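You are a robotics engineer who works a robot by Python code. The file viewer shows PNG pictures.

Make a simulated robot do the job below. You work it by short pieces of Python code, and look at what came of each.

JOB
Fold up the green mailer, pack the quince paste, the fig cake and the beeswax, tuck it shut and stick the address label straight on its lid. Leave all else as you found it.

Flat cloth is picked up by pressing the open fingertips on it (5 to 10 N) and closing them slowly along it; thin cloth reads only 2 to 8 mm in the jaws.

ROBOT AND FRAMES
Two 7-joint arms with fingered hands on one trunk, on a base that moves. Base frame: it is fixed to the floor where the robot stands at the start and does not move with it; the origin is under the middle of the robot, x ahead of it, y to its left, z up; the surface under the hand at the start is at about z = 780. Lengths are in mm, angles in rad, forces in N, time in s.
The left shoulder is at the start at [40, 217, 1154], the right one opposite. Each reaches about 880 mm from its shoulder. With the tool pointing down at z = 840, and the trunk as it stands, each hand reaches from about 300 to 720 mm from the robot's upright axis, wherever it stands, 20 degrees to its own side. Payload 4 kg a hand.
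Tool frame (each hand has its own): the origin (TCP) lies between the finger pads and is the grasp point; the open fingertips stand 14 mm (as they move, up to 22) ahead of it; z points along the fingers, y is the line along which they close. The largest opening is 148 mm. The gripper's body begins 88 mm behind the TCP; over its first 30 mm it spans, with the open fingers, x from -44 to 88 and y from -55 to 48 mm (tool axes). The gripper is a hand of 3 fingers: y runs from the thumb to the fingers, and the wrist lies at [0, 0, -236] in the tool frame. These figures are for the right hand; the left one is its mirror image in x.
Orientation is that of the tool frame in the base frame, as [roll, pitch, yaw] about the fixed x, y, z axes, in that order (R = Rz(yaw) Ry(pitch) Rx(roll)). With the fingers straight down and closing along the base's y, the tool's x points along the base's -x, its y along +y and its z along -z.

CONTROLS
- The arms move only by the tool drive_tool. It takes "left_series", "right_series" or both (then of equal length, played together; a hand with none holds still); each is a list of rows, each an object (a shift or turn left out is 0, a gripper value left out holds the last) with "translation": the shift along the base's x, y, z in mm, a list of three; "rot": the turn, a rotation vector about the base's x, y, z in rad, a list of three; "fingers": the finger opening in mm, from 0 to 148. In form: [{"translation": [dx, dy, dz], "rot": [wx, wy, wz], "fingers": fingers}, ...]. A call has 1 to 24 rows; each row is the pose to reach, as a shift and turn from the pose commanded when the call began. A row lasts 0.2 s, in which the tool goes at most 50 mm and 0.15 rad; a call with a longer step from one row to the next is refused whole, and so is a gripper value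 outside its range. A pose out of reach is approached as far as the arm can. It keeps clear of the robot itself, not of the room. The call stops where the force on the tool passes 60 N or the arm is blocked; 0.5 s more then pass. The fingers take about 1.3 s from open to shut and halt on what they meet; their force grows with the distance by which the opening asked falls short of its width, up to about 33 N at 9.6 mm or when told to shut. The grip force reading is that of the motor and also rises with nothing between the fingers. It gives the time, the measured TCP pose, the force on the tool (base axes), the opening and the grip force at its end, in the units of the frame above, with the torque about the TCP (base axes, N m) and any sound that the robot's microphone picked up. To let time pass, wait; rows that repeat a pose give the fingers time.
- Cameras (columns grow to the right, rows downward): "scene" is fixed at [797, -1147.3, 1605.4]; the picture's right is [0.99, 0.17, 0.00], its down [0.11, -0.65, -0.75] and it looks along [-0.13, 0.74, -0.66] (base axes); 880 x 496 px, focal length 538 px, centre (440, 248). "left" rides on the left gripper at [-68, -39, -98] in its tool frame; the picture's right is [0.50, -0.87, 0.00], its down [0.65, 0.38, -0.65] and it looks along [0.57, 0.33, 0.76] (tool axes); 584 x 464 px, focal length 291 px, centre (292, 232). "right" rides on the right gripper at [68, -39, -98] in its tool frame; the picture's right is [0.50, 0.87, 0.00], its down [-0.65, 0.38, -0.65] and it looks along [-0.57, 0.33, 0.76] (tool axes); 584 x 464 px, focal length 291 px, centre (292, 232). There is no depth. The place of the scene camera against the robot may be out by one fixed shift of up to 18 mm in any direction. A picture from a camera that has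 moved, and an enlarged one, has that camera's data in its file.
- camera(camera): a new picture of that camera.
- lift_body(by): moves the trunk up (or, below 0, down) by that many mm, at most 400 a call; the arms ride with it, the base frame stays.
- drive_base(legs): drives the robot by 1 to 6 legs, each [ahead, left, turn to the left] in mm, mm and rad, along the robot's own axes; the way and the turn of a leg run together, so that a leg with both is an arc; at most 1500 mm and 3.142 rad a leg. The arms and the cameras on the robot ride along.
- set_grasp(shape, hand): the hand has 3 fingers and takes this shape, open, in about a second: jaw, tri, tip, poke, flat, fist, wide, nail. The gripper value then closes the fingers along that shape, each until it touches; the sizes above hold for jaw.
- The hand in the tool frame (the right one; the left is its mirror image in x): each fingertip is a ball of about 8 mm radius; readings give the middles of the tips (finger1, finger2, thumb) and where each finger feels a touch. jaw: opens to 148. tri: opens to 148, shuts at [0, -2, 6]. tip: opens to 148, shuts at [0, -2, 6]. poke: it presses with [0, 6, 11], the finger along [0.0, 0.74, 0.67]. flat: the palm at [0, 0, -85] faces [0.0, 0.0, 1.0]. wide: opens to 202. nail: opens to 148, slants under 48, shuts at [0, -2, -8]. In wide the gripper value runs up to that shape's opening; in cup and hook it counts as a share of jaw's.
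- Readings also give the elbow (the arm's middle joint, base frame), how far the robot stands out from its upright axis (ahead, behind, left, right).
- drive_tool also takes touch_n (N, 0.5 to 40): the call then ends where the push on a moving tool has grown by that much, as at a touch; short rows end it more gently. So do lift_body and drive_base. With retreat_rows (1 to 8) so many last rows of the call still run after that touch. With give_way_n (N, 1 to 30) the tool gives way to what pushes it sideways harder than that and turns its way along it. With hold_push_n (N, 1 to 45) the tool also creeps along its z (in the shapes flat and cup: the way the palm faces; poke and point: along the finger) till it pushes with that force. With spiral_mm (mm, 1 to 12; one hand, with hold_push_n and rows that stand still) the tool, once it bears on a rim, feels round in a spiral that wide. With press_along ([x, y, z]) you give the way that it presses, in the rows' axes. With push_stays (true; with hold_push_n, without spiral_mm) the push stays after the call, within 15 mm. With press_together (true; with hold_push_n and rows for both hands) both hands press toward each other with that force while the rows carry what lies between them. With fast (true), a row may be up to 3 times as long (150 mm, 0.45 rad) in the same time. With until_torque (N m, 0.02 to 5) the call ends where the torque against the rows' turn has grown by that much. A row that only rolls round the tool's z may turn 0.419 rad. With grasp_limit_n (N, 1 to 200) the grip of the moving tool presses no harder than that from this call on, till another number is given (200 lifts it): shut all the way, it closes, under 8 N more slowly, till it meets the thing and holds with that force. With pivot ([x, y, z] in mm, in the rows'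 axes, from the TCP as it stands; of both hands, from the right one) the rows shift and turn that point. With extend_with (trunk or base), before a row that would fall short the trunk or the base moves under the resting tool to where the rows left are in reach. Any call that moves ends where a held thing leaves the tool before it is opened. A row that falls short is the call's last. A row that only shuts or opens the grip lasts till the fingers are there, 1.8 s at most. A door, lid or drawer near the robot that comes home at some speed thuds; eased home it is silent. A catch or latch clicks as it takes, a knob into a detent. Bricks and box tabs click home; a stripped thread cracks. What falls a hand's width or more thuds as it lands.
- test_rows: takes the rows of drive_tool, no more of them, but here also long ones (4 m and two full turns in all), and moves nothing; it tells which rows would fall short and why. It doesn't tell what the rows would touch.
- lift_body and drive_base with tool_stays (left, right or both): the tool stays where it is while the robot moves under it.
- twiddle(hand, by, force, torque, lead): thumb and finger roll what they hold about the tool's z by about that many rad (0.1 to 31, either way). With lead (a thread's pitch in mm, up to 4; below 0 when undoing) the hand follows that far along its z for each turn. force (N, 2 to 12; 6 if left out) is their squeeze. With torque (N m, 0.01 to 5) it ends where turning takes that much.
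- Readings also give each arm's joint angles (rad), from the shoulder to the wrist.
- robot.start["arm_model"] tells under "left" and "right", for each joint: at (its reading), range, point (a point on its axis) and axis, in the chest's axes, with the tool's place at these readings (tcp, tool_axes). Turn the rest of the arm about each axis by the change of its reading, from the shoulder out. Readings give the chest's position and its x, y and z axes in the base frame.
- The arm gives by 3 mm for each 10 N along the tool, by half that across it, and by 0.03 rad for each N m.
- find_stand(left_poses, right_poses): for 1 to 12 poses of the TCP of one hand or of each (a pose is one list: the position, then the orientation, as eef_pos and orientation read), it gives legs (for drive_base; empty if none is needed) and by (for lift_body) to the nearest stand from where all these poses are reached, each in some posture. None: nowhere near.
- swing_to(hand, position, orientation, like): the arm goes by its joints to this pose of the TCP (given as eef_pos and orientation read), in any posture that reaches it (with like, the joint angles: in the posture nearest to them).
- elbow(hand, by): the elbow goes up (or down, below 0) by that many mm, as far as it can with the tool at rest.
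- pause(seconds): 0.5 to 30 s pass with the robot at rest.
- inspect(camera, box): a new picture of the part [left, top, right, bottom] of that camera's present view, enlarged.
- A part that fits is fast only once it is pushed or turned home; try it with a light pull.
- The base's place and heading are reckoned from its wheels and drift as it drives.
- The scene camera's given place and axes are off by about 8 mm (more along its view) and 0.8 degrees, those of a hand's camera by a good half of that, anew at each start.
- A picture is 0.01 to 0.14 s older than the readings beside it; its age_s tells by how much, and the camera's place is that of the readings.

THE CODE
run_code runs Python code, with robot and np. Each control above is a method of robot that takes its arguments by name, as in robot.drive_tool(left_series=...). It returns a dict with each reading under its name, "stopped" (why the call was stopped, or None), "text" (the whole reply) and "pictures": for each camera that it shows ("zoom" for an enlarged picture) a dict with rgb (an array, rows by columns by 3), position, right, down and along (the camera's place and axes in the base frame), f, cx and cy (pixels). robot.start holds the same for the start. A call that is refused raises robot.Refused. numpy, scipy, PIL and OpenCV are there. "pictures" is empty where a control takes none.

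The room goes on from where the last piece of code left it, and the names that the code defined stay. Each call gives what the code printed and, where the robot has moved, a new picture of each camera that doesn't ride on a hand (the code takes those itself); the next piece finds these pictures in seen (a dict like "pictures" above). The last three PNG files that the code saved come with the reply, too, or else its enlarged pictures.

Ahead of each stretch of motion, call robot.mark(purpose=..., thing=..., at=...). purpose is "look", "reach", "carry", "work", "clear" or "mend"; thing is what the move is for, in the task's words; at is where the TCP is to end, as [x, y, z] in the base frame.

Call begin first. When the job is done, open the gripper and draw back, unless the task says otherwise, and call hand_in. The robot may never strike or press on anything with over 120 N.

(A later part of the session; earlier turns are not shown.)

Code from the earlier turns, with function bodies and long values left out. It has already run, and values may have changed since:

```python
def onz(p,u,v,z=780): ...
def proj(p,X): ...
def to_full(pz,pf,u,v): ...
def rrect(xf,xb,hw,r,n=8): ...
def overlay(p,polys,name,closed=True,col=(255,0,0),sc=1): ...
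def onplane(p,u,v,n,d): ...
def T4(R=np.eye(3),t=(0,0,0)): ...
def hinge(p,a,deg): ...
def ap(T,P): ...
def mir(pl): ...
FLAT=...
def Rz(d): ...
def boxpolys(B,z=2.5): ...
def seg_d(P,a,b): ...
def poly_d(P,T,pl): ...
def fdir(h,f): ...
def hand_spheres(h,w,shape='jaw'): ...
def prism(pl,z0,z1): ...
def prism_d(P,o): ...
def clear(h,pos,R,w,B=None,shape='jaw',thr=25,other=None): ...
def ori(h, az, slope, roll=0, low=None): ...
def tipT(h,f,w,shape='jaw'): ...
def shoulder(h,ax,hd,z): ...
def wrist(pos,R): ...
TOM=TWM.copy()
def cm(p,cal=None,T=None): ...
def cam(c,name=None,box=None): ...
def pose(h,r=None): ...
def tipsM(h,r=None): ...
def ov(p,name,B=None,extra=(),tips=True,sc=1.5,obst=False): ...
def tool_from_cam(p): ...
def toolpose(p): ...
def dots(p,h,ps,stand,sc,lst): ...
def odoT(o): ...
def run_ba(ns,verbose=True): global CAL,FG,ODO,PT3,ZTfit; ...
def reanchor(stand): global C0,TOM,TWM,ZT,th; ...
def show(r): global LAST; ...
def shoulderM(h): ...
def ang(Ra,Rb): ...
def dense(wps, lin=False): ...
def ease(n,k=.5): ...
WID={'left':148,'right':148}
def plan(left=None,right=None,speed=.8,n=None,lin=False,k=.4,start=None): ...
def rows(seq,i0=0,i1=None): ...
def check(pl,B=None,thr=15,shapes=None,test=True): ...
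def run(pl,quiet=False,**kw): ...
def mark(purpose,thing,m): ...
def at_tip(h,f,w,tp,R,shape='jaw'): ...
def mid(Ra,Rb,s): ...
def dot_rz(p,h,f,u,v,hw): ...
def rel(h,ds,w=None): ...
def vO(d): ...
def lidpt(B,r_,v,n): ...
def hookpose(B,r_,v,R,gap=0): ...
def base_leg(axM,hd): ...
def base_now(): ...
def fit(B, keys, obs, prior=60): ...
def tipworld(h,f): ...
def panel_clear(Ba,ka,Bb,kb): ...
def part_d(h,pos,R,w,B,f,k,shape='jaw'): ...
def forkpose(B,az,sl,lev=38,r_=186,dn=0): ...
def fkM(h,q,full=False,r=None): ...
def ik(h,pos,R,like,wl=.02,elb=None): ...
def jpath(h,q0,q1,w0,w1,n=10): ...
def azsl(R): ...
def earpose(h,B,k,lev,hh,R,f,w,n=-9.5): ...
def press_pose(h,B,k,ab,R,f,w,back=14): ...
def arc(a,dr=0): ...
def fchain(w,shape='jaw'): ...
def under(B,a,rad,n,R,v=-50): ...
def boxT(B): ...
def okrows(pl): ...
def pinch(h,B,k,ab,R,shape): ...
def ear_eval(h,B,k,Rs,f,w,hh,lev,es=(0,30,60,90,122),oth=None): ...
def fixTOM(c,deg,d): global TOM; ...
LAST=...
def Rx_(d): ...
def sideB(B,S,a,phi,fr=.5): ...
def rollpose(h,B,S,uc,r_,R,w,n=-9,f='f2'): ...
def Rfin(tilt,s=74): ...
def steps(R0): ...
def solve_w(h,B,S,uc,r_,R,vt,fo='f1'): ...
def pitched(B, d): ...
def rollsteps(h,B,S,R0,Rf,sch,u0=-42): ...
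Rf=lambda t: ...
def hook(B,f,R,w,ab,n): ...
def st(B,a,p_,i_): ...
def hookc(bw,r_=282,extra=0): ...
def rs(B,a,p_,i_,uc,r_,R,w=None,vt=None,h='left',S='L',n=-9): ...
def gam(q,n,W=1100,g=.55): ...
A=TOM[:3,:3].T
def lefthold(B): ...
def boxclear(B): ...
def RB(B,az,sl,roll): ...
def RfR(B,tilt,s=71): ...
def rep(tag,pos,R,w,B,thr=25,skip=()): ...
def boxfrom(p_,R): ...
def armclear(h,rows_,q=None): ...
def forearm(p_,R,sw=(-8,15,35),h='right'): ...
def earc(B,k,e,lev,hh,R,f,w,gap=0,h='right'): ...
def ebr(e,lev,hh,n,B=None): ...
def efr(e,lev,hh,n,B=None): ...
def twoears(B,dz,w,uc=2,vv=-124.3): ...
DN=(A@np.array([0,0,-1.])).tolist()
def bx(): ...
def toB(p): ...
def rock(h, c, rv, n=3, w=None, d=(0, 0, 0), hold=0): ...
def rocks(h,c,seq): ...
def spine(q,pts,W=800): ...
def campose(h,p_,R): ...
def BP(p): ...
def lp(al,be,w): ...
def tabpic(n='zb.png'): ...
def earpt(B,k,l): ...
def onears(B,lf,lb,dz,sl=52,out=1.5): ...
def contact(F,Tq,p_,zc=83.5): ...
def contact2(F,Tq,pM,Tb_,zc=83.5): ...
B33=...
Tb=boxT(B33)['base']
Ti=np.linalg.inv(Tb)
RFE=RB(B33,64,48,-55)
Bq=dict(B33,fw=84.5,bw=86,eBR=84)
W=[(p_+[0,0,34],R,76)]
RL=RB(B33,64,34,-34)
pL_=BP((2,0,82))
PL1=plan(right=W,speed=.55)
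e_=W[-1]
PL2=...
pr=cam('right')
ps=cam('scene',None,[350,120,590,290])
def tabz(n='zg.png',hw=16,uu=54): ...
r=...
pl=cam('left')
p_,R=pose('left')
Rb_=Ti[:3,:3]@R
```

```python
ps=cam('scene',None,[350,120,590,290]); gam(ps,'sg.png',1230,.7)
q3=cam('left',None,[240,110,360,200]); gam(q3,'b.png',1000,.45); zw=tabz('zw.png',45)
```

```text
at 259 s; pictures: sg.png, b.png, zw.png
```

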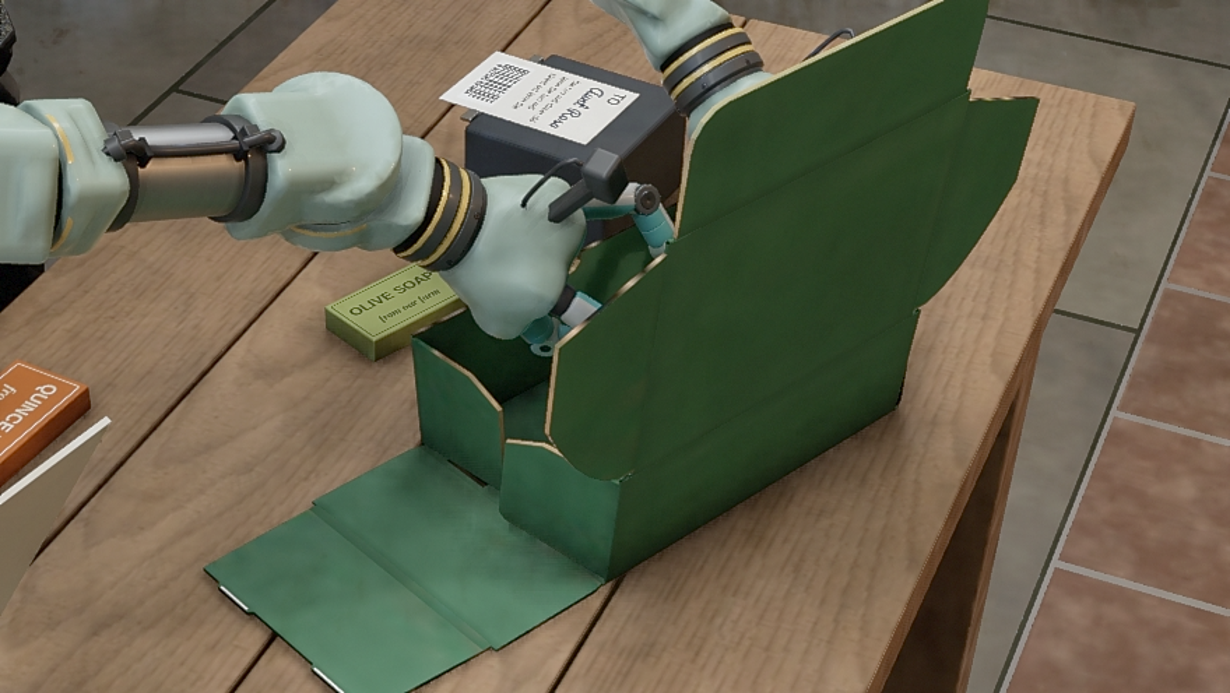

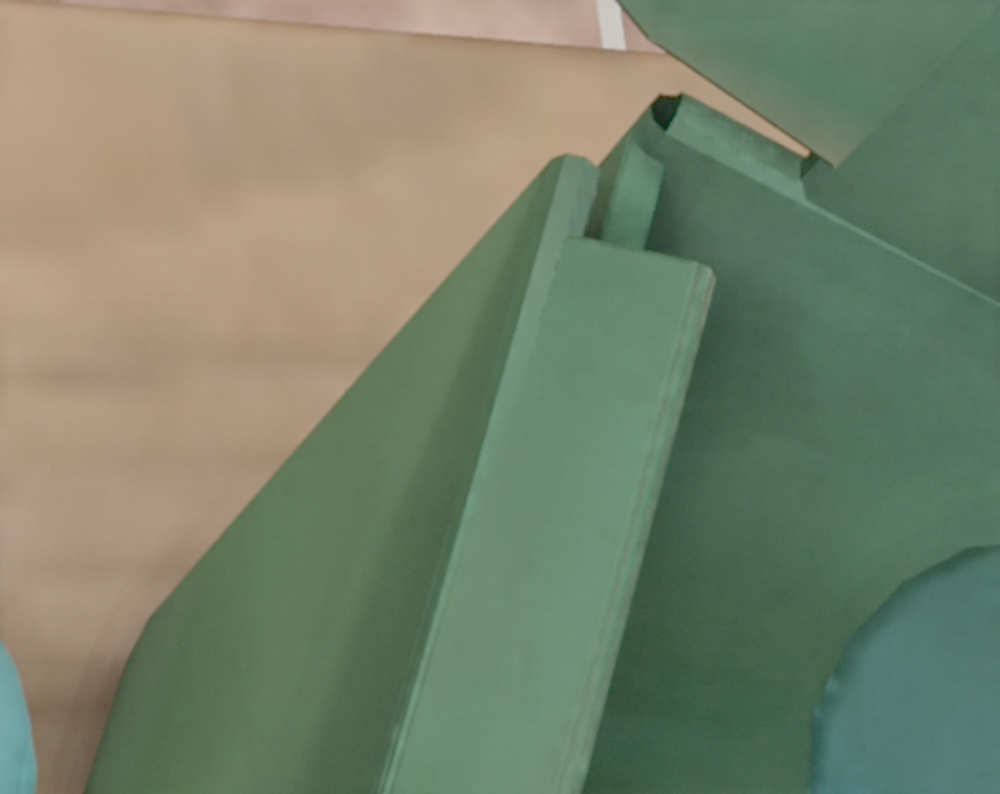

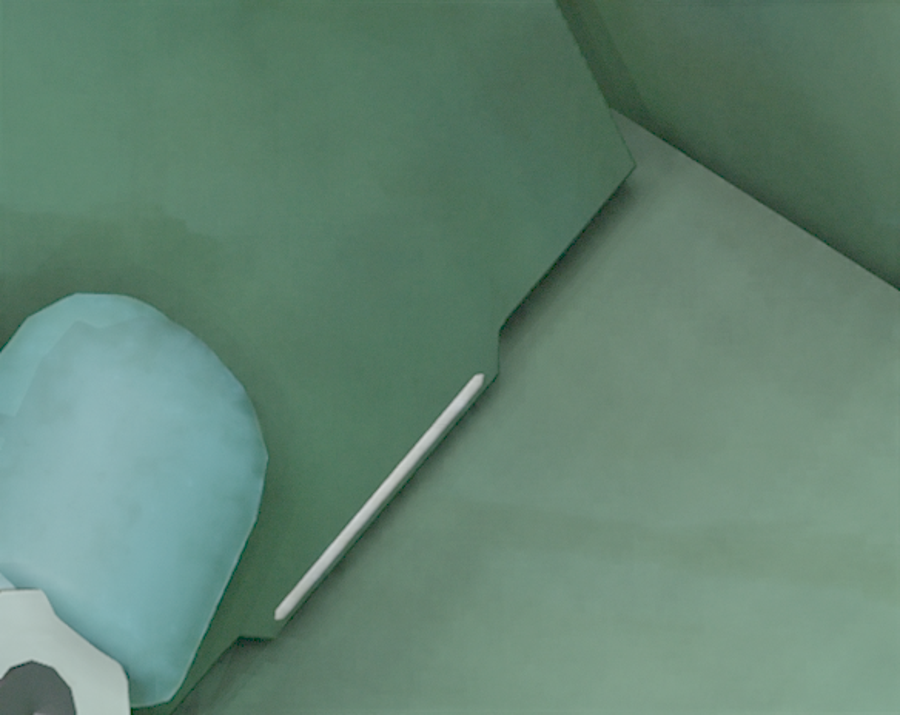

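```python
s2=1230/880; sb=1000/584; sw=900/584
obs=[(ps,s2,'iR',(-75,-288,2.7),(204,571)),(ps,s2,'sR',(82,-204.5,1),(495,650)),(ps,s2,'base',(82,-124,1),(606,583)),(ps,s2,'base',(-82,-124,2),(423,446)),(ps,s2,'base',(82,124,0),(897,406)),(ps,s2,'lid',(317.5,114,0),(968,92))]
B34=fit(dict(Bq,eFR=88,eBR=78),['u','v','yaw','bw'],obs)
Tb=boxT(B34)['base']; Ti=np.linalg.inv(Tb); Rbb=Ti[:3,:3]@TOM[:3,:3]; B26=B34
spine(q3,[(567,236),(697,263)],W=1000)
qb=toB(q3); print('base corner',onz(qb,148/sb,620/sb,0.5).round(1),'inner edge near',onz(qb,585/sb,790/sb,85).round(1),onz(qb,712/sb,280/sb,85).round(1))
qb=toB(zw); print('tab',onz(qb,499/sw,373/sw,4.5).round(1),onz(qb,273/sw,639/sw,4.5).round(1)); bx()
oR=('right',*pose('right'),50,'jaw'); B34=dict(B34,pL=62,iL=109)
for az,sl,roll,uu in [(0,50,10,-10),(0,58,10,-20),(5,55,8,-20),(0,45,10,0),(-5,55,10,-25),(0,62,10,-30)]:
    Rq=ori('left',az+B34['yaw'],sl,roll); pq=at_tip('left','th',50,BP([uu,117,93]),Rq)
    ch=fchain(50); dl=Ti[:3,:3]@Rq@(fdir('left','th')*(ch[3]-ch[2])[0]+[0,0,(ch[3]-ch[2])[1]]); dl/=np.linalg.norm(dl)
    q_,e_=ik('left',pq,Rq,np.array(LAST['left_joint angles']))
    print((az,sl,roll,uu),'link',dl.round(2),'reach',round(np.linalg.norm(wrist(pq,Rq)-shoulderM('left'))),np.round(q_,2),[c_ for c_ in clear('left',pq,Rq,50,B34,thr=14,other=oR) if c_[1]!='thtip'][:4])
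```

```text
{'u': -55.6, 'v': 162.3, 'yaw': -24.1, 'bw': 84.2} res [ 0.4 -2.6  3.  -0.3  0.1  1.6 -2.7 -0.4 -1.1  2.6  0.2 -0.4]
spine [[78.0, 126.1, 86.6], [78.0, 120.6, 89.1]] tilt 24.8
base corner [ 87.9 125.1   0.5] inner edge near [ 53.9 117.8  85. ] [ 80.4 118.1  85. ]
tab [ 57.  107.3   4.5] [ 29.3 107.4   4.5]
left tcp [42.5, 113.8, 64.8] {'f1': [49.6, 144.2, 61.8], 'f2': [29.5, 100.5, 38.7], 'th': [62.4, 95.7, 81.9]}
right tcp [-4.8, 0.1, 77.1] {'f1': [27.9, -10.6, 76.0], 'f2': [-22.8, -3.1, 49.4], 'th': [-10.5, 26.8, 96.6]}
(0, 50, 10, -10) link [ 0.2  0.1 -1. ] reach 506 [ 1.8  0.8 -2.1  1.5 -1.9  0.7  0.2] [(-6, 'f2', 'fw'), (6, 'f2tip', 'iL'), (13, 'f2tip', 'eFL')]
(0, 58, 10, -20) link [ 0.1  0.1 -1. ] reach 518 [ 1.9  0.8 -2.1  1.5 -1.8  0.9  0. ] [(-6, 'f2', 'fw'), (6, 'f2tip', 'iL'), (13, 'f2tip', 'eFL')]
(5, 55, 8, -20) link [ 0.1  0.1 -1. ] reach 502 [ 1.9  0.8 -2.1  1.6 -1.9  0.8  0.3] [(-5, 'f2', 'fw'), (12, 'f2tip', 'iL')]
(0, 45, 10, 0) link [ 0.3  0.1 -0.9] reach 504 [ 1.8  0.8 -2.   1.6 -2.1  0.6  0.3] [(-4, 'f2', 'fw'), (5, 'f2tip', 'iL'), (13, 'f2tip', 'eFL')]
(-5, 55, 10, -25) link [ 0.2  0.1 -1. ] reach 514 [ 1.9  0.8 -2.1  1.5 -1.8  0.8 -0.1] [(-9, 'f2', 'fw'), (2, 'f2tip', 'iL'), (9, 'f2tip', 'eFL'), (12, 'f2tip', 'sL')]
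(0, 62, 10, -30) link [ 0.   0.1 -1. ] reach 521 [ 1.9  0.8 -2.1  1.5 -1.7  1.  -0.1] [(-9, 'f2', 'fw'), (7, 'f2tip', 'iL'), (13, 'f2tip', 'eFL')]
at 259 s; pictures: none, as the robot has not moved
```

```python
d_=Tb[:3,:3]@[4,0.3,0]; B34=dict(B34,u=B34['u']+d_[0],v=B34['v']+d_[1]); Tb=boxT(B34)['base']; Ti=np.linalg.inv(Tb); Rbb=Ti[:3,:3]@TOM[:3,:3]; B26=B34
def thp(az,sl,roll,w,uu,vv=115.5,zz=93):
    Rq=ori('left',az+B34['yaw'],sl,roll); return at_tip('left','th',w,BP([uu,vv,zz]),Rq),Rq,w
for az,sl,roll,w,uu in [(0,42,24,80,45),(0,45,24,80,50),(0,48,24,80,50),(0,45,23,70,45),(0,50,23,70,45),(0,45,14,70,45),(-5,48,18,76,50),(0,48,15,80,50)]:
    pq,Rq,_=thp(az,sl,roll,w,uu)
    q_,e_=ik('left',pq,Rq,np.array(LAST['left_joint angles']))
    print((az,sl,roll,w,uu),ap(Ti,pq).round(),'f2',ap(Ti,pq+Rq@tipT('left','f2',w)).round(1),'reach',round(np.linalg.norm(wrist(pq,Rq)-shoulderM('left'))),np.round(q_,1),[c_ for c_ in clear('left',pq,Rq,w,dict(B34,pL=70,iL=110),thr=14,other=oR) if c_[1] not in('thtip','f2tip')][:5])
```

```text
(0, 42, 24, 80, 45) [ 11. 135.  64.] f2 [-10.3 106.8  31.6] reach 541 [ 1.7  0.7 -2.1  1.4 -1.9  0.5  0. ] [(-3, 'f2', 'iL'), (-3, 'f2', 'pL'), (2, 'f2', 'eFL'), (4, 'f2', 'sL'), (8, 'palm', 'iL')]
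(0, 45, 24, 80, 50) [ 15. 135.  66.] f2 [ -8.5 106.8  34.5] reach 551 [ 1.7  0.7 -2.   1.3 -1.8  0.6 -0.1] [(-2, 'f2', 'iL'), (-2, 'f2', 'pL'), (4, 'f2', 'eFL'), (5, 'f2', 'sL')]
(0, 48, 24, 80, 50) [ 13. 135.  68.] f2 [-11.4 106.8  37.7] reach 556 [ 1.7  0.7 -2.   1.3 -1.8  0.7 -0.2] [(0, 'f2', 'pL')]
(0, 45, 23, 70, 45) [ 13. 132.  69.] f2 [ -7.3 106.4  40.7] reach 547 [ 1.7  0.7 -2.   1.3 -1.8  0.6 -0.1] [(2, 'f2', 'pL')]
(0, 50, 23, 70, 45) [ 11. 132.  72.] f2 [-11.6 106.4  45.5] reach 558 [ 1.7  0.7 -2.   1.3 -1.7  0.7 -0.3] [(5, 'f2', 'pL')]
(0, 45, 14, 70, 45) [ 11. 126.  68.] f2 [-5.6 95.  42.4] reach 543 [ 1.7  0.7 -2.   1.3 -1.9  0.6  0.1] []
(-5, 48, 18, 76, 50) [ 15. 133.  68.] f2 [ -9.1 104.   40.9] reach 564 [ 1.7  0.7 -1.9  1.2 -1.7  0.7 -0.4] [(1, 'f2', 'iL'), (1, 'f2', 'pL'), (6, 'f2', 'eFL'), (7, 'f2', 'sL')]
(0, 48, 15, 80, 50) [ 12. 128.  66.] f2 [-9.7 94.  39.3] reach 551 [ 1.7  0.7 -2.   1.3 -1.8  0.7 -0. ] [(13, 'f2', 'iL'), (13, 'f2', 'pL')]
at 259 s; pictures: none, as the robot has not moved
```

```python
from scipy.optimize import brentq
Bc=dict(B34,pL=75,iL=105); res=[]
for az in (0,6,12,18):
  for sl in (42,48,54):
    for w in (60,72,84):
        f_=lambda ro:(lambda t:ap(Ti,t[0]+t[1]@tipT('left','f2',w))[1]-109.5)(thp(az,sl,ro,w,45))
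        ro=brentq(f_,0,70); pq,Rq,_=thp(az,sl,ro,w,45,zz=88)
        cl=[c_ for c_ in clear('left',pq,Rq,w,Bc,thr=30,other=oR) if c_[1] not in('thtip','f2tip','th')]
        P,Rr,N=hand_spheres('left',w); P=P@Rq.T+pq; m=np.where(N=='f2')[0][:9]; dmin=min((poly_d(P[m],boxT(Bc)[k],FLAT[k])-Rr[m]).min() for k in ('iL','pL','fw'))
        ch=fchain(w); dl=Ti[:3,:3]@Rq@(fdir('left','th')*(ch[3]-ch[2])[0]+[0,0,(ch[3]-ch[2])[1]]); dl/=np.linalg.norm(dl)
        print(az,sl,w,'roll',round(ro),'f2 z',round(ap(Ti,pq+Rq@tipT('left','f2',w))[2]),'link clear',round(dmin),dl.round(2),cl[:2])
```

```text
0 42 60 roll 25 f2 z 39 link clear 0 [ 0.4  0.2 -0.9] [(0, 'f2', 'pL'), (3, 'f2', 'eFL')]
0 42 72 roll 25 f2 z 32 link clear -5 [ 0.4  0.2 -0.9] [(-5, 'f2', 'iL'), (-5, 'f2', 'pL')]
0 42 84 roll 26 f2 z 24 link clear -8 [ 0.5  0.1 -0.9] [(-8, 'f2', 'iL'), (-8, 'f2', 'pL')]
0 48 60 roll 25 f2 z 44 link clear 2 [ 0.3  0.2 -0.9] [(2, 'f2', 'pL'), (22, 'f2', 'fw')]
0 48 72 roll 25 f2 z 37 link clear -1 [ 0.3  0.2 -0.9] [(-1, 'f2', 'pL'), (16, 'f2', 'fw')]
0 48 84 roll 26 f2 z 30 link clear -5 [ 0.4  0.1 -0.9] [(-5, 'f2', 'iL'), (-5, 'f2', 'pL')]
0 54 60 roll 25 f2 z 49 link clear 4 [ 0.2  0.2 -1. ] [(4, 'f2', 'pL'), (27, 'f2', 'fw')]
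0 54 72 roll 25 f2 z 43 link clear 1 [ 0.2  0.2 -0.9] [(1, 'f2', 'pL'), (19, 'f2', 'fw')]
0 54 84 roll 26 f2 z 37 link clear -2 [ 0.3  0.1 -0.9] [(-2, 'f2', 'pL'), (13, 'f2', 'fw')]
6 42 60 roll 29 f2 z 39 link clear 5 [ 0.4  0.2 -0.9] [(3, 'f2', 'eFL'), (5, 'f2', 'pL')]
6 42 72 roll 29 f2 z 31 link clear 2 [ 0.4  0.2 -0.9] [(2, 'f2', 'pL'), (8, 'palm', 'iL')]
6 42 84 roll 30 f2 z 24 link clear -2 [ 0.5  0.2 -0.8] [(-2, 'f2', 'pL'), (4, 'palm', 'iL')]
6 48 60 roll 29 f2 z 44 link clear 6 [ 0.3  0.2 -0.9] [(6, 'f2', 'pL'), (22, 'f2', 'fw')]
6 48 72 roll 30 f2 z 37 link clear 3 [ 0.3  0.2 -0.9] [(3, 'f2', 'pL'), (16, 'f2', 'fw')]
6 48 84 roll 30 f2 z 30 link clear 0 [ 0.4  0.2 -0.9] [(0, 'f2', 'pL'), (10, 'f2', 'fw')]
6 54 60 roll 30 f2 z 49 link clear 6 [ 0.2  0.2 -0.9] [(7, 'f2', 'pL'), (27, 'f2', 'fw')]
6 54 72 roll 30 f2 z 43 link clear 5 [ 0.2  0.2 -0.9] [(5, 'f2', 'pL'), (20, 'f2', 'fw')]
6 54 84 roll 31 f2 z 37 link clear 1 [ 0.3  0.2 -0.9] [(1, 'f2', 'pL'), (13, 'f2', 'fw')]
12 42 60 roll 33 f2 z 39 link clear 9 [ 0.4  0.3 -0.9] [(4, 'f2', 'eFL'), (11, 'f2', 'pL')]
12 42 72 roll 34 f2 z 31 link clear 8 [ 0.4  0.3 -0.9] [(8, 'f2', 'pL'), (12, 'f2', 'fw')]
12 42 84 roll 34 f2 z 24 link clear 5 [ 0.5  0.3 -0.8] [(5, 'f2', 'pL'), (6, 'f2', 'fw')]
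12 48 60 roll 34 f2 z 44 link clear 9 [ 0.3  0.3 -0.9] [(11, 'f2', 'pL'), (23, 'f2', 'fw')]
12 48 72 roll 34 f2 z 37 link clear 8 [ 0.3  0.3 -0.9] [(8, 'f2', 'pL'), (17, 'f2', 'fw')]
12 48 84 roll 35 f2 z 30 link clear 5 [ 0.4  0.3 -0.9] [(5, 'f2', 'pL'), (11, 'f2', 'fw')]
12 54 60 roll 34 f2 z 49 link clear 8 [ 0.2  0.3 -0.9] [(10, 'f2', 'pL'), (28, 'f2', 'fw')]
12 54 72 roll 35 f2 z 43 link clear 7 [ 0.2  0.3 -0.9] [(8, 'f2', 'pL'), (20, 'f2', 'fw')]
12 54 84 roll 36 f2 z 37 link clear 5 [ 0.3  0.3 -0.9] [(5, 'f2', 'pL'), (14, 'f2', 'fw')]
18 42 60 roll 37 f2 z 39 link clear 12 [ 0.3  0.4 -0.9] [(4, 'f2', 'eFL'), (16, 'f2', 'pL')]
18 42 72 roll 38 f2 z 32 link clear 11 [ 0.4  0.4 -0.8] [(13, 'f2', 'fw'), (13, 'palm', 'fw')]
18 42 84 roll 38 f2 z 24 link clear 7 [ 0.4  0.4 -0.8] [(7, 'f2', 'fw'), (9, 'palm', 'fw')]
18 48 60 roll 38 f2 z 44 link clear 11 [ 0.3  0.4 -0.9] [(15, 'f2', 'pL'), (24, 'f2', 'fw')]
18 48 72 roll 39 f2 z 38 link clear 10 [ 0.3  0.4 -0.9] [(13, 'f2', 'pL'), (18, 'f2', 'fw')]
18 48 84 roll 40 f2 z 31 link clear 9 [ 0.3  0.3 -0.9] [(10, 'f2', 'pL'), (11, 'f2', 'fw')]
18 54 60 roll 39 f2 z 50 link clear 10 [ 0.2  0.3 -0.9] [(14, 'f2', 'pL'), (28, 'f2', 'fw')]
18 54 72 roll 40 f2 z 44 link clear 9 [ 0.2  0.3 -0.9] [(11, 'f2', 'pL'), (21, 'f2', 'fw')]
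18 54 84 roll 41 f2 z 38 link clear 8 [ 0.2  0.3 -0.9] [(9, 'f2', 'pL'), (14, 'f2', 'fw')]
at 259 s; pictures: none, as the robot has not moved
```

```python
hv=thp(12,54,27,72,45,zz=100); p_,R=pose('left')
PL=plan(left=[(p_+[0,0,20]+Tb[:3,:3]@[-12,0,0],mid(R,hv[1],.4),58),hv],n=4)
check(PL,B34,thr=8)
r=run(PL,grasp_limit_n=200); bx()
pl=cam('left'); ov(pl,'lo.png',B34,sc=1.8); pr=cam('right'); ov(pr,'ro.png',B34,sc=1.8)
c_=proj(cm(pl),BP([55,118,86])); q3=cam('left',None,[c_[0]-80,c_[1]-75,c_[0]+80,c_[1]+55]); gam(q3,'b.png',1000,.5)
```

```text
rows 4
left reach max 552 [((0, 0), ('f2tip', 'iL')), ((2, 0), ('palm', 'iL')), ((2, 0), ('palm', 'pL')), ((4, 4), ('thtip', 'iL')), ((4, 4), ('thtip', 'pL')), ((7, 0), ('f2', 'pL'))]
every row is in reach
t 261.5 stopped: None
  left [  6.1 277.6  80.8] F [0.7 0.2 0.1] w 71.0 g 0.1 q [1.85, 0.62, -2.14, 1.31, -1.87, 0.84, 0.01] elb [-359.  449.  356.]
  right [-60.  164.5  76.6] F [ 0.   0.6 -0.2] w 50.2 g 0.0 q [1.63, 0.08, -1.92, 1.35, -2.5, 0.6, 0.39] elb [-362. -178.  297.]
   ["left joints allow a turn about the tool's z of: [2.967, -3.142]"]
left tcp [5.2, 130.2, 80.8] {'f1': [-2.2, 173.6, 73.8], 'f2': [-15.8, 101.2, 54.7], 'th': [43.3, 117.9, 98.7]}
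right tcp [-8.9, -0.1, 76.6] {'f1': [23.9, -10.7, 75.6], 'f2': [-26.8, -3.4, 48.8], 'th': [-14.7, 26.5, 96.0]}
at 261 s; pictures: scene, lo.png, ro.png, b.png
```

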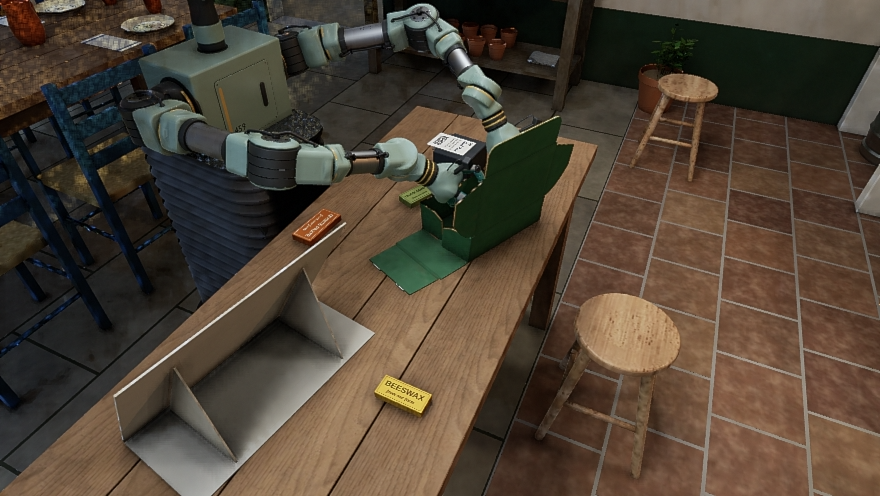

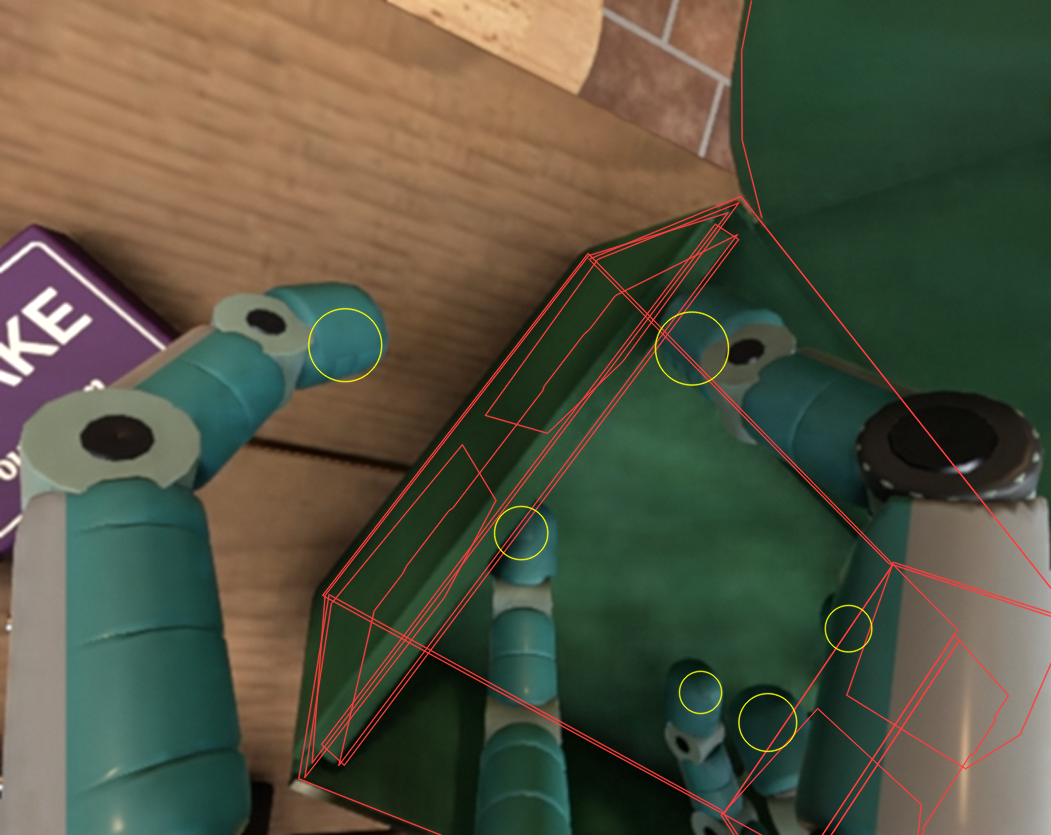

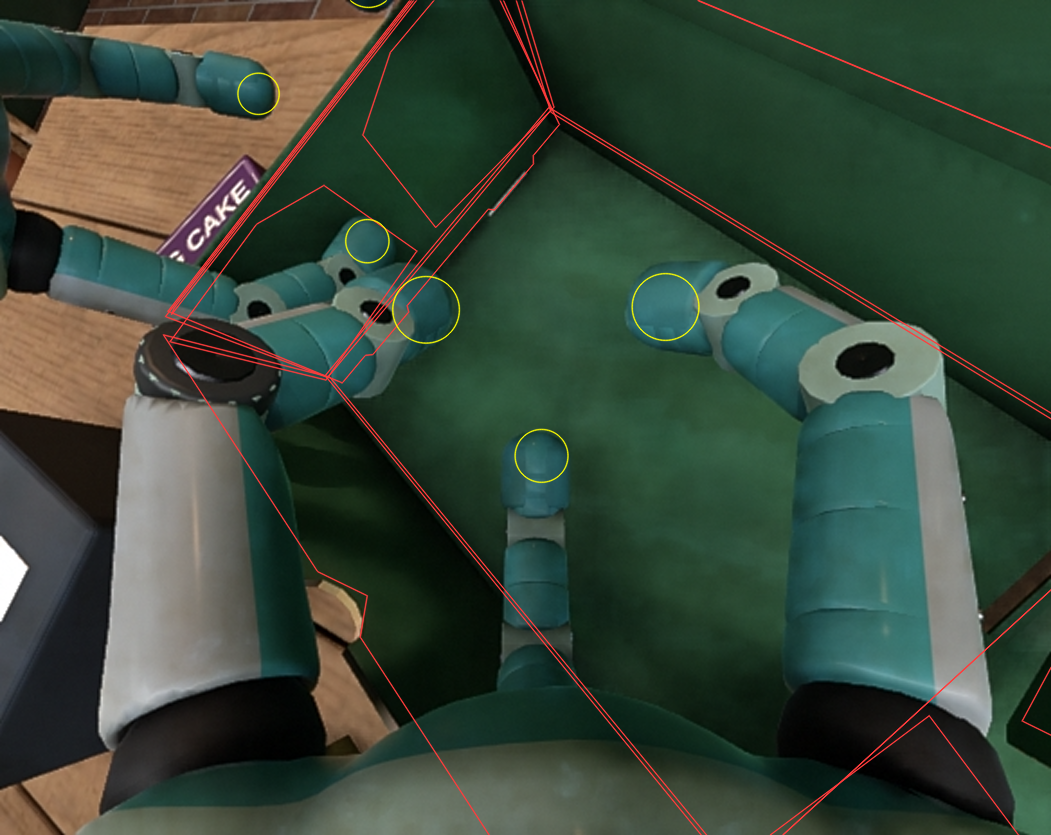

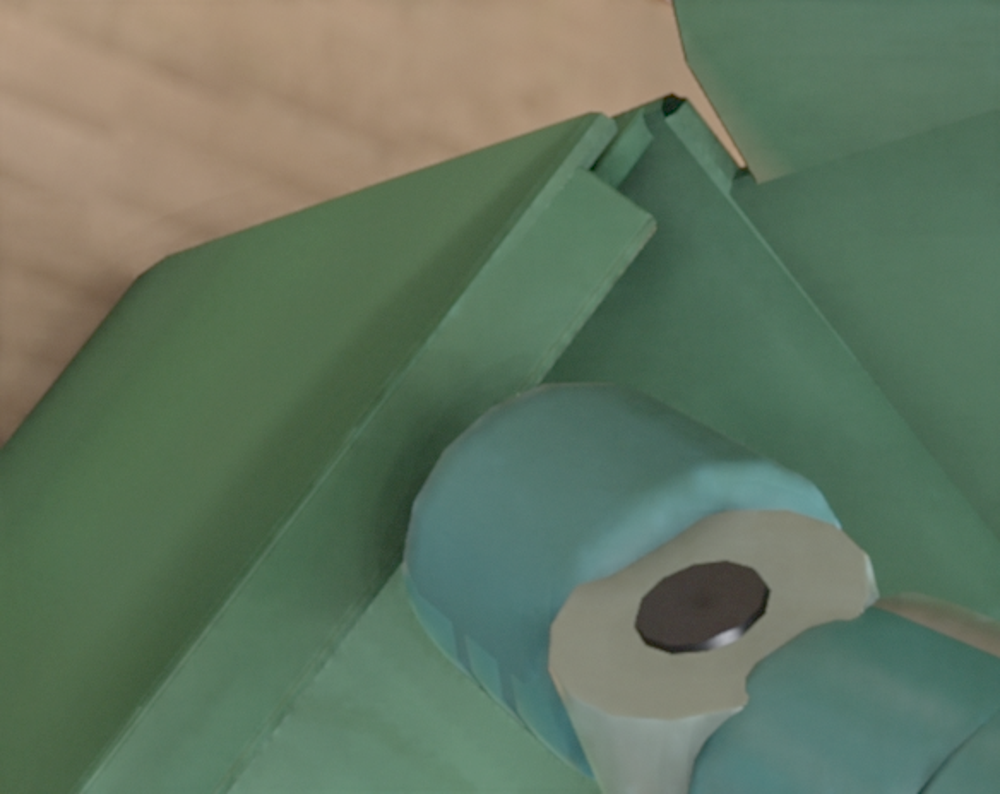

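```python
def ridge(q,pts,W,zz=84.5,uu=44):
    qb=toB(q); s=W/q['rgb'].shape[1]; P=np.array([onz(qb,u/s,v/s,zz) for u,v in pts]); return np.polyval(np.polyfit(P[:,0],P[:,1],1),uu).round(1),P.round(1).tolist()
for zz in (83,84.5,86): print(zz,ridge(q3,[(650,218),(222,790)],1000,zz))
zr=cam('right',None,[130,0,240,100]); gam(zr,'zr.png',1000,.5)
print(toB(q3)['position'])
```

```text
83 (np.float64(118.7), [[77.6, 118.8, 83.0], [24.1, 118.7, 83.0]])
84.5 (np.float64(119.5), [[76.6, 119.5, 84.5], [23.8, 119.4, 84.5]])
86 (np.float64(120.2), [[75.6, 120.3, 86.0], [23.5, 120.2, 86.0]])
[  0.5 175.5 196.4]
at 261 s; pictures: zr.png
```

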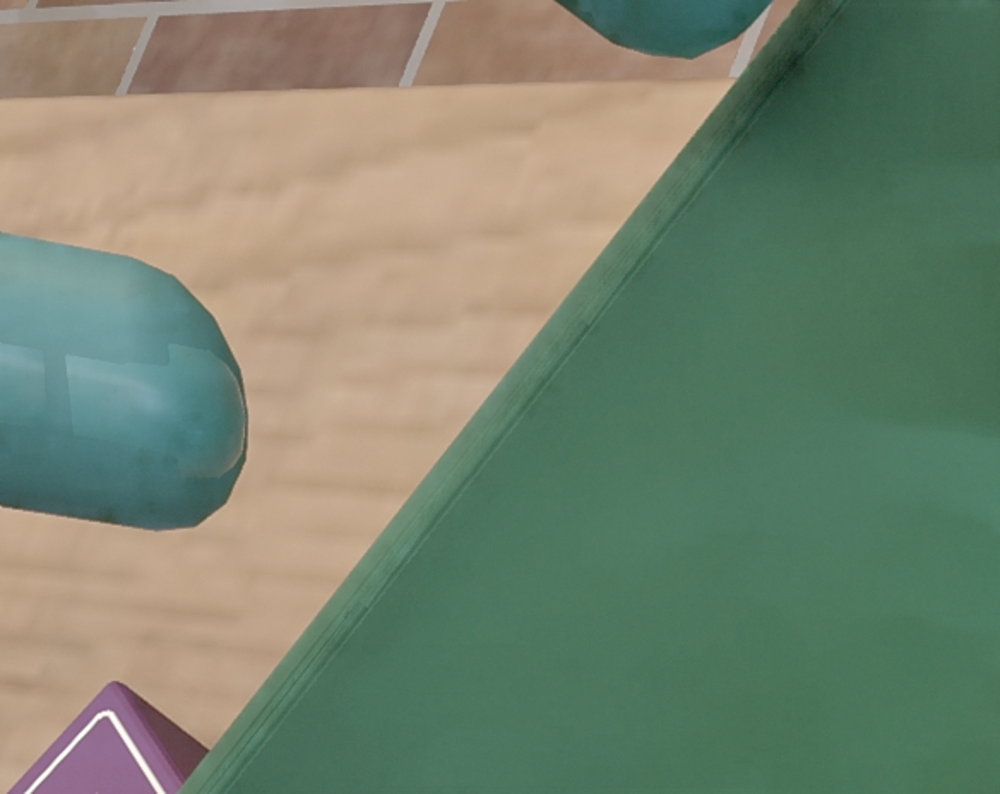

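```python
p_,R=pose('left'); th=tipsM('left')['th']
mark('work','green mailer: press the left tabs into their slots',p_-[0,0,12])
r=robot.drive_tool(left_series=rel('left',[Tb[:3,:3]@d for d in ([0,-1.5,-2],[0,-2,-4.5])])); 
r=robot.drive_tool(left_series=rel('left',[[0,0,0]]*5),hold_push_n=18,press_along=DN,push_stays=True); show(r); bx()
print(contact(LAST['left_wrist_force'],LAST['left_ft_torque'],pose('left')[0]))
zg=tabz(hw=22); c_=proj(cm(cam('left')),BP([60,120,85])); q3=cam('left',None,[c_[0]-50,c_[1]-50,c_[0]+50,c_[1]+40]); gam(q3,'b.png',900,.5)
```

```text
t 263.9 stopped: None
  left [  6.1 275.5  56.8] F [-0.  -0.6  0.7] w 70.9 g 0.1 q [1.8, 0.62, -2.14, 1.31, -1.92, 0.8, 0.07] elb [-356.  448.  340.]
  right [-60.2 164.3  76.9] F [ 0.4 -0.2  0.5] w 50.2 g 0.0 q [1.63, 0.08, -1.92, 1.35, -2.51, 0.6, 0.39] elb [-365. -182.  295.]
   ['left_mean force: [-0.85, 0.08, 2.63]', 'left_still pressing with: 18', 'left_touch: [-, -, [-7.3, -40.0, 8.1]]', 'right_mean force: [0.02, -0.06, 0.28]', "left joints allow a turn about the tool's z of: [3.142, -3.491]"]
left tcp [6.0, 128.2, 56.8] {'f1': [-1.5, 171.6, 49.7], 'f2': [-14.8, 99.1, 30.7], 'th': [44.1, 116.2, 74.9]}
right tcp [-9.0, -0.4, 76.9] {'f1': [23.7, -11.0, 75.9], 'f2': [-26.9, -3.7, 49.1], 'th': [-14.9, 26.3, 96.3]}
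(array([ -5.5, 107.7,  83.5]), array([ 0.2, -0.6,  0.7]), 'tz pred', 11, 20)
at 264 s; pictures: scene, zg.png, b.png
```

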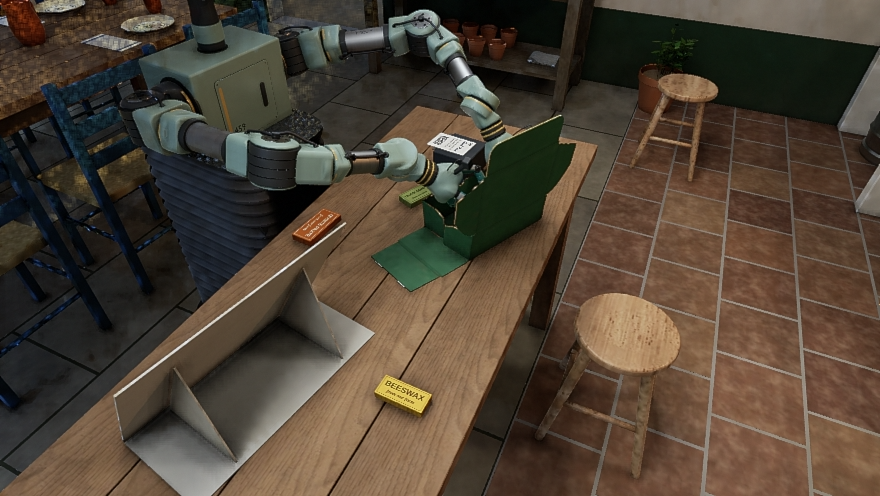

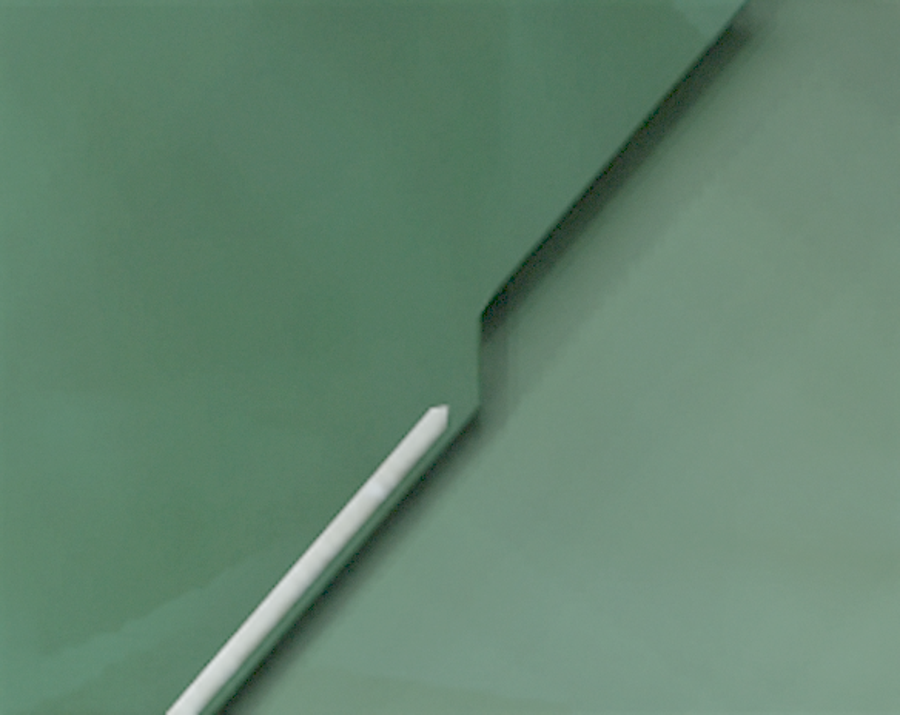

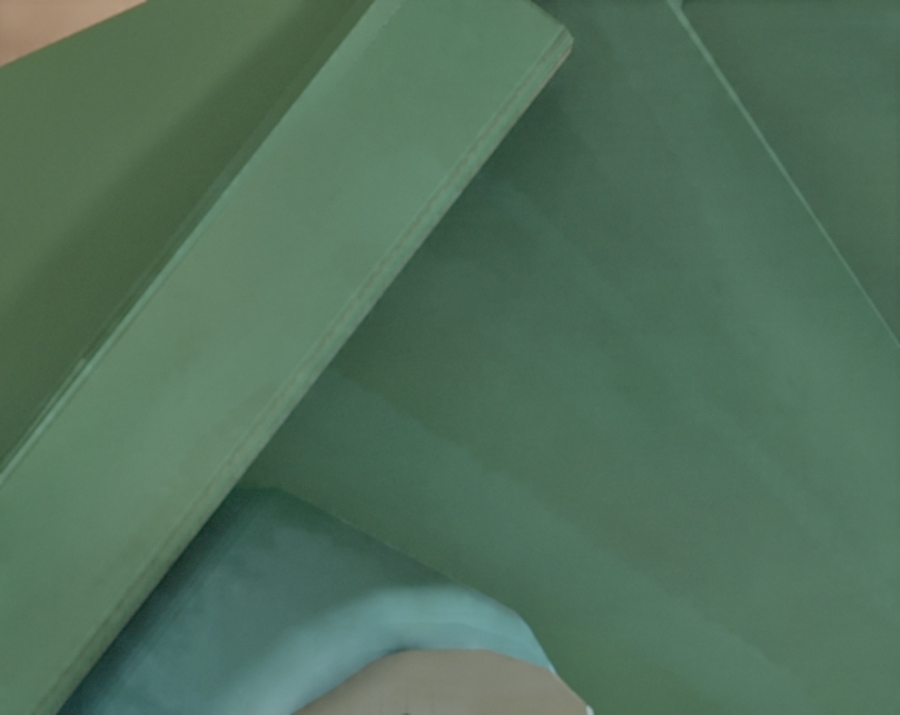

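```python
ps=cam('scene',None,[350,120,590,290]); gam(ps,'sg.png',1230,.7); pl=cam('left'); gam(pl,'lg.png'); pr=cam('right'); gam(pr,'rg.png')
```

```text
at 264 s; pictures: sg.png, lg.png, rg.png
```

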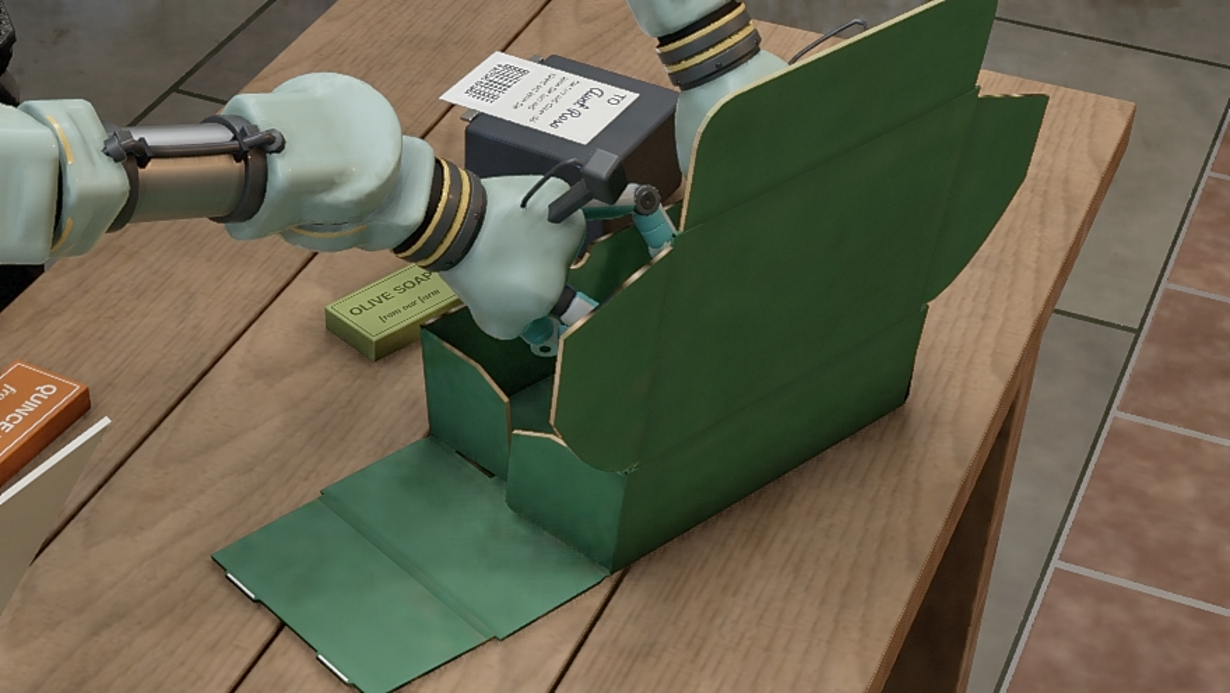

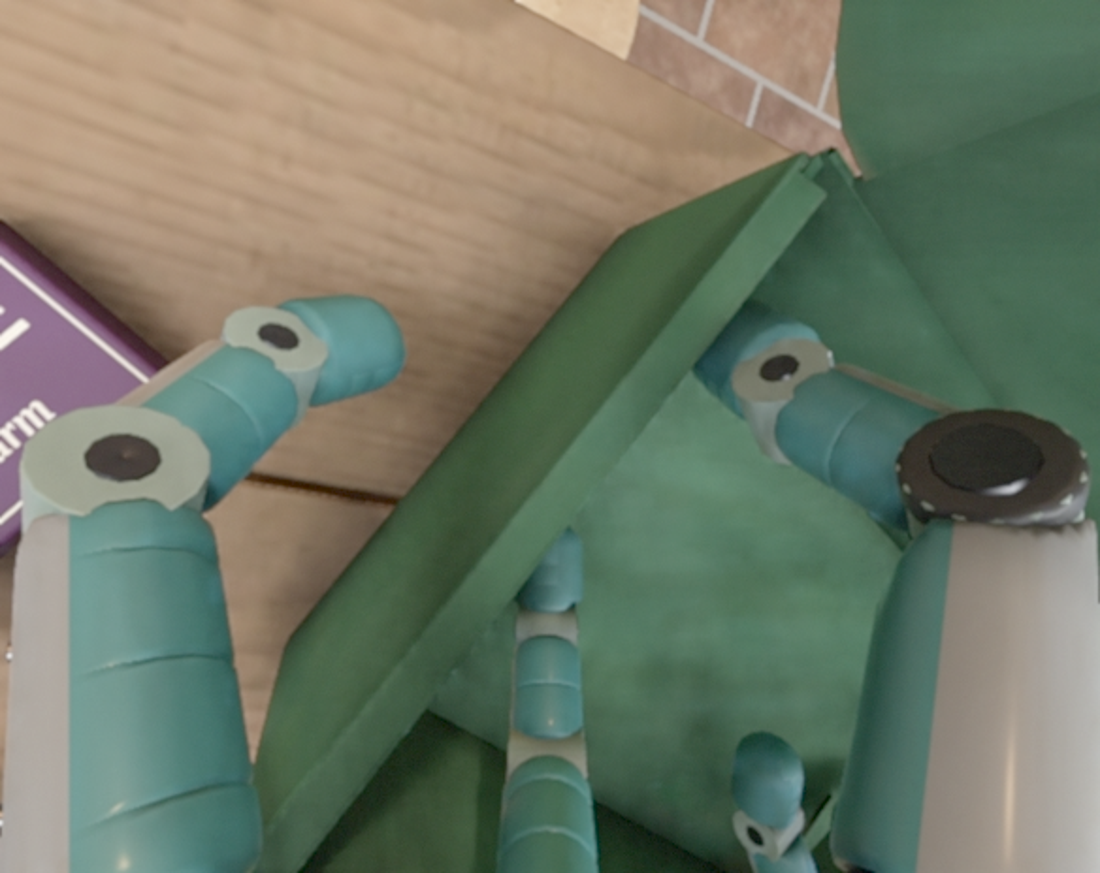

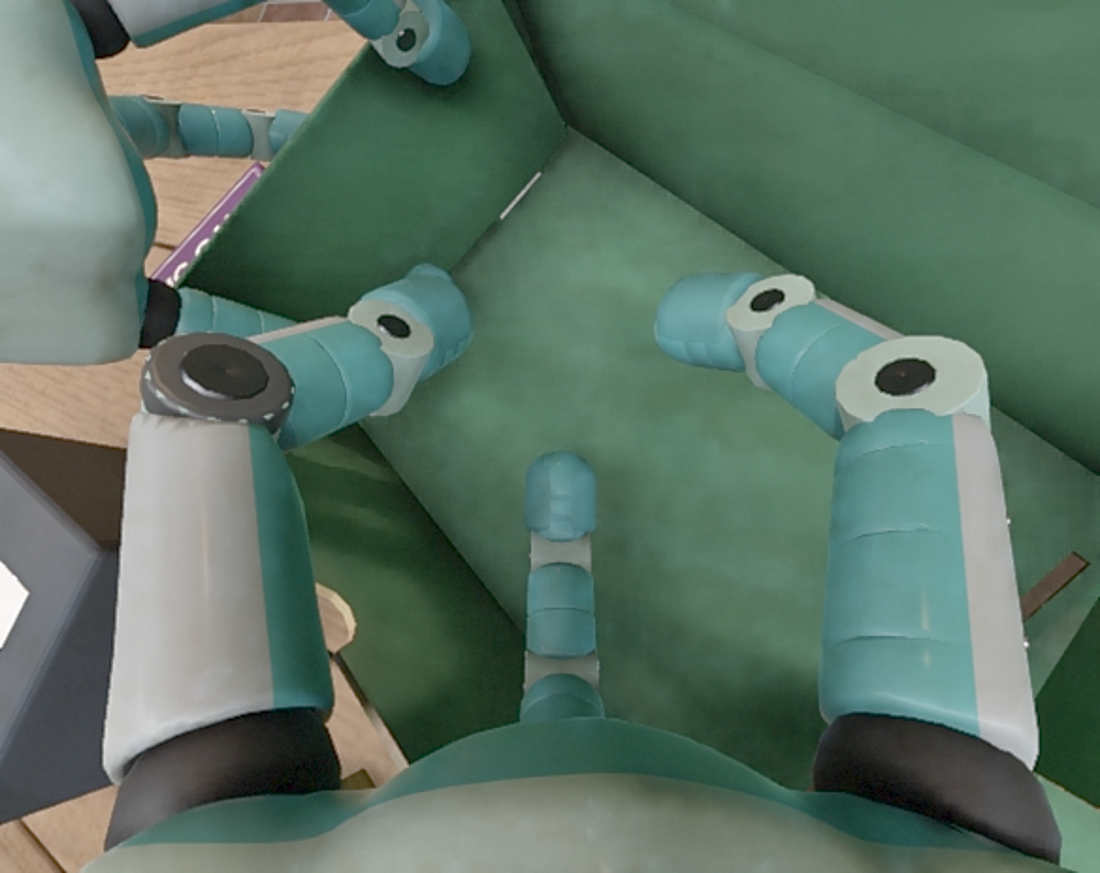

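```python
s=1100/584
obs=[(ps,s2,'iR',(-75,-288,2.7),(212,556)),(ps,s2,'sR',(82,-204.5,1),(502,640)),(ps,s2,'base',(82,-124,1),(612,573)),(ps,s2,'base',(-82,-124,2),(431,434)),(ps,s2,'base',(82,124,0),(906,400)),
 (pl,s,'base',(82,125,0.5),(620,235)),(pl,s,'base',(-82,125,0.5),(289,641)),(pr,s,'base',(60,-116.6,2.8),(1074,553))]
B35=fit(B34,['u','v','yaw'],obs)
Tb=boxT(B35)['base']; Ti=np.linalg.inv(Tb); Rbb=Ti[:3,:3]@TOM[:3,:3]; B26=B35; B34=B35; bx()
print(ridge(pl,[(826,195),(303,870)],1100,84))
oL=('left',*thp(12,54,33,72,45,vv=119)[:2],72,'jaw')
for az,sl,roll,w,tp_ in [(66,44,-45,50,(-15,-15,11.5)),(64,42,-45,40,(-15,0,11.5)),(64,46,-50,60,(-10,-20,11.5)),(62,42,-40,30,(-10,0,11.5)),(62,40,-40,60,(-15,0,11.5))]:
    Rq=RB(B35,az,sl,roll); pq=at_tip('right','f2',w,BP(tp_),Rq); cp=campose('right',pq,Rq)
    print((az,sl,roll,w),ap(Ti,cp['position']).round(),proj(cp,BP([50,118,3])).round(),forearm(pq,Rq),[c_ for c_ in clear('right',pq,Rq,w,B35,thr=25,other=oL) if c_[2] not in('table',)][:5])
```

```text
{'u': -53.0, 'v': 171.0, 'yaw': -25.3} res [ 0.3 -2.   0.6 -1.2 -0.7  2.3 -1.6  1.1 -0.9  4.2 -0.3  2.1  0.8 -0.6
 -1.  -4.1]
left tcp [8.8, 119.8, 56.8] {'f1': [0.4, 163.0, 49.7], 'f2': [-11.4, 90.3, 30.7], 'th': [47.1, 108.5, 74.9]}
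right tcp [-3.7, -9.1, 76.9] {'f1': [29.3, -19.1, 75.9], 'f2': [-21.5, -12.8, 49.1], 'th': [-10.0, 17.4, 96.3]}
(np.float64(118.2), [[79.4, 118.4, 84.0], [-73.9, 117.5, 84.0]])
(66, 44, -45, 50) [ 11. -27. 161.] [258.  17.] 114 [(0, 'f2tip', 'base'), (13, 'palm', 'eFR'), (20, 'palm', 'fw'), (24, 'wrist', 'eFR')]
(64, 42, -45, 40) [  6. -20. 157.] [266.  32.] 116 [(0, 'f2tip', 'base'), (13, 'palm', 'fw'), (19, 'palm', 'eFR'), (24, 'f2', 'fw'), (24, 'wrist', 'fw')]
(64, 46, -50, 60) [ 13. -20. 166.] [251.  17.] 121 [(0, 'f2tip', 'base'), (17, 'palm', 'eFR')]
(62, 42, -40, 30) [ 14. -28. 152.] [241.  35.] 115 [(0, 'f2tip', 'base'), (12, 'palm', 'fw'), (16, 'palm', 'eFR'), (19, 'f1tip', 'base'), (22, 'wrist', 'eFR')]
(62, 40, -40, 60) [ 16. -27. 162.] [252.  63.] 116 [(0, 'f2tip', 'base'), (16, 'palm', 'fw'), (23, 'palm', 'eFR')]
at 264 s; pictures: none, as the robot has not moved
```

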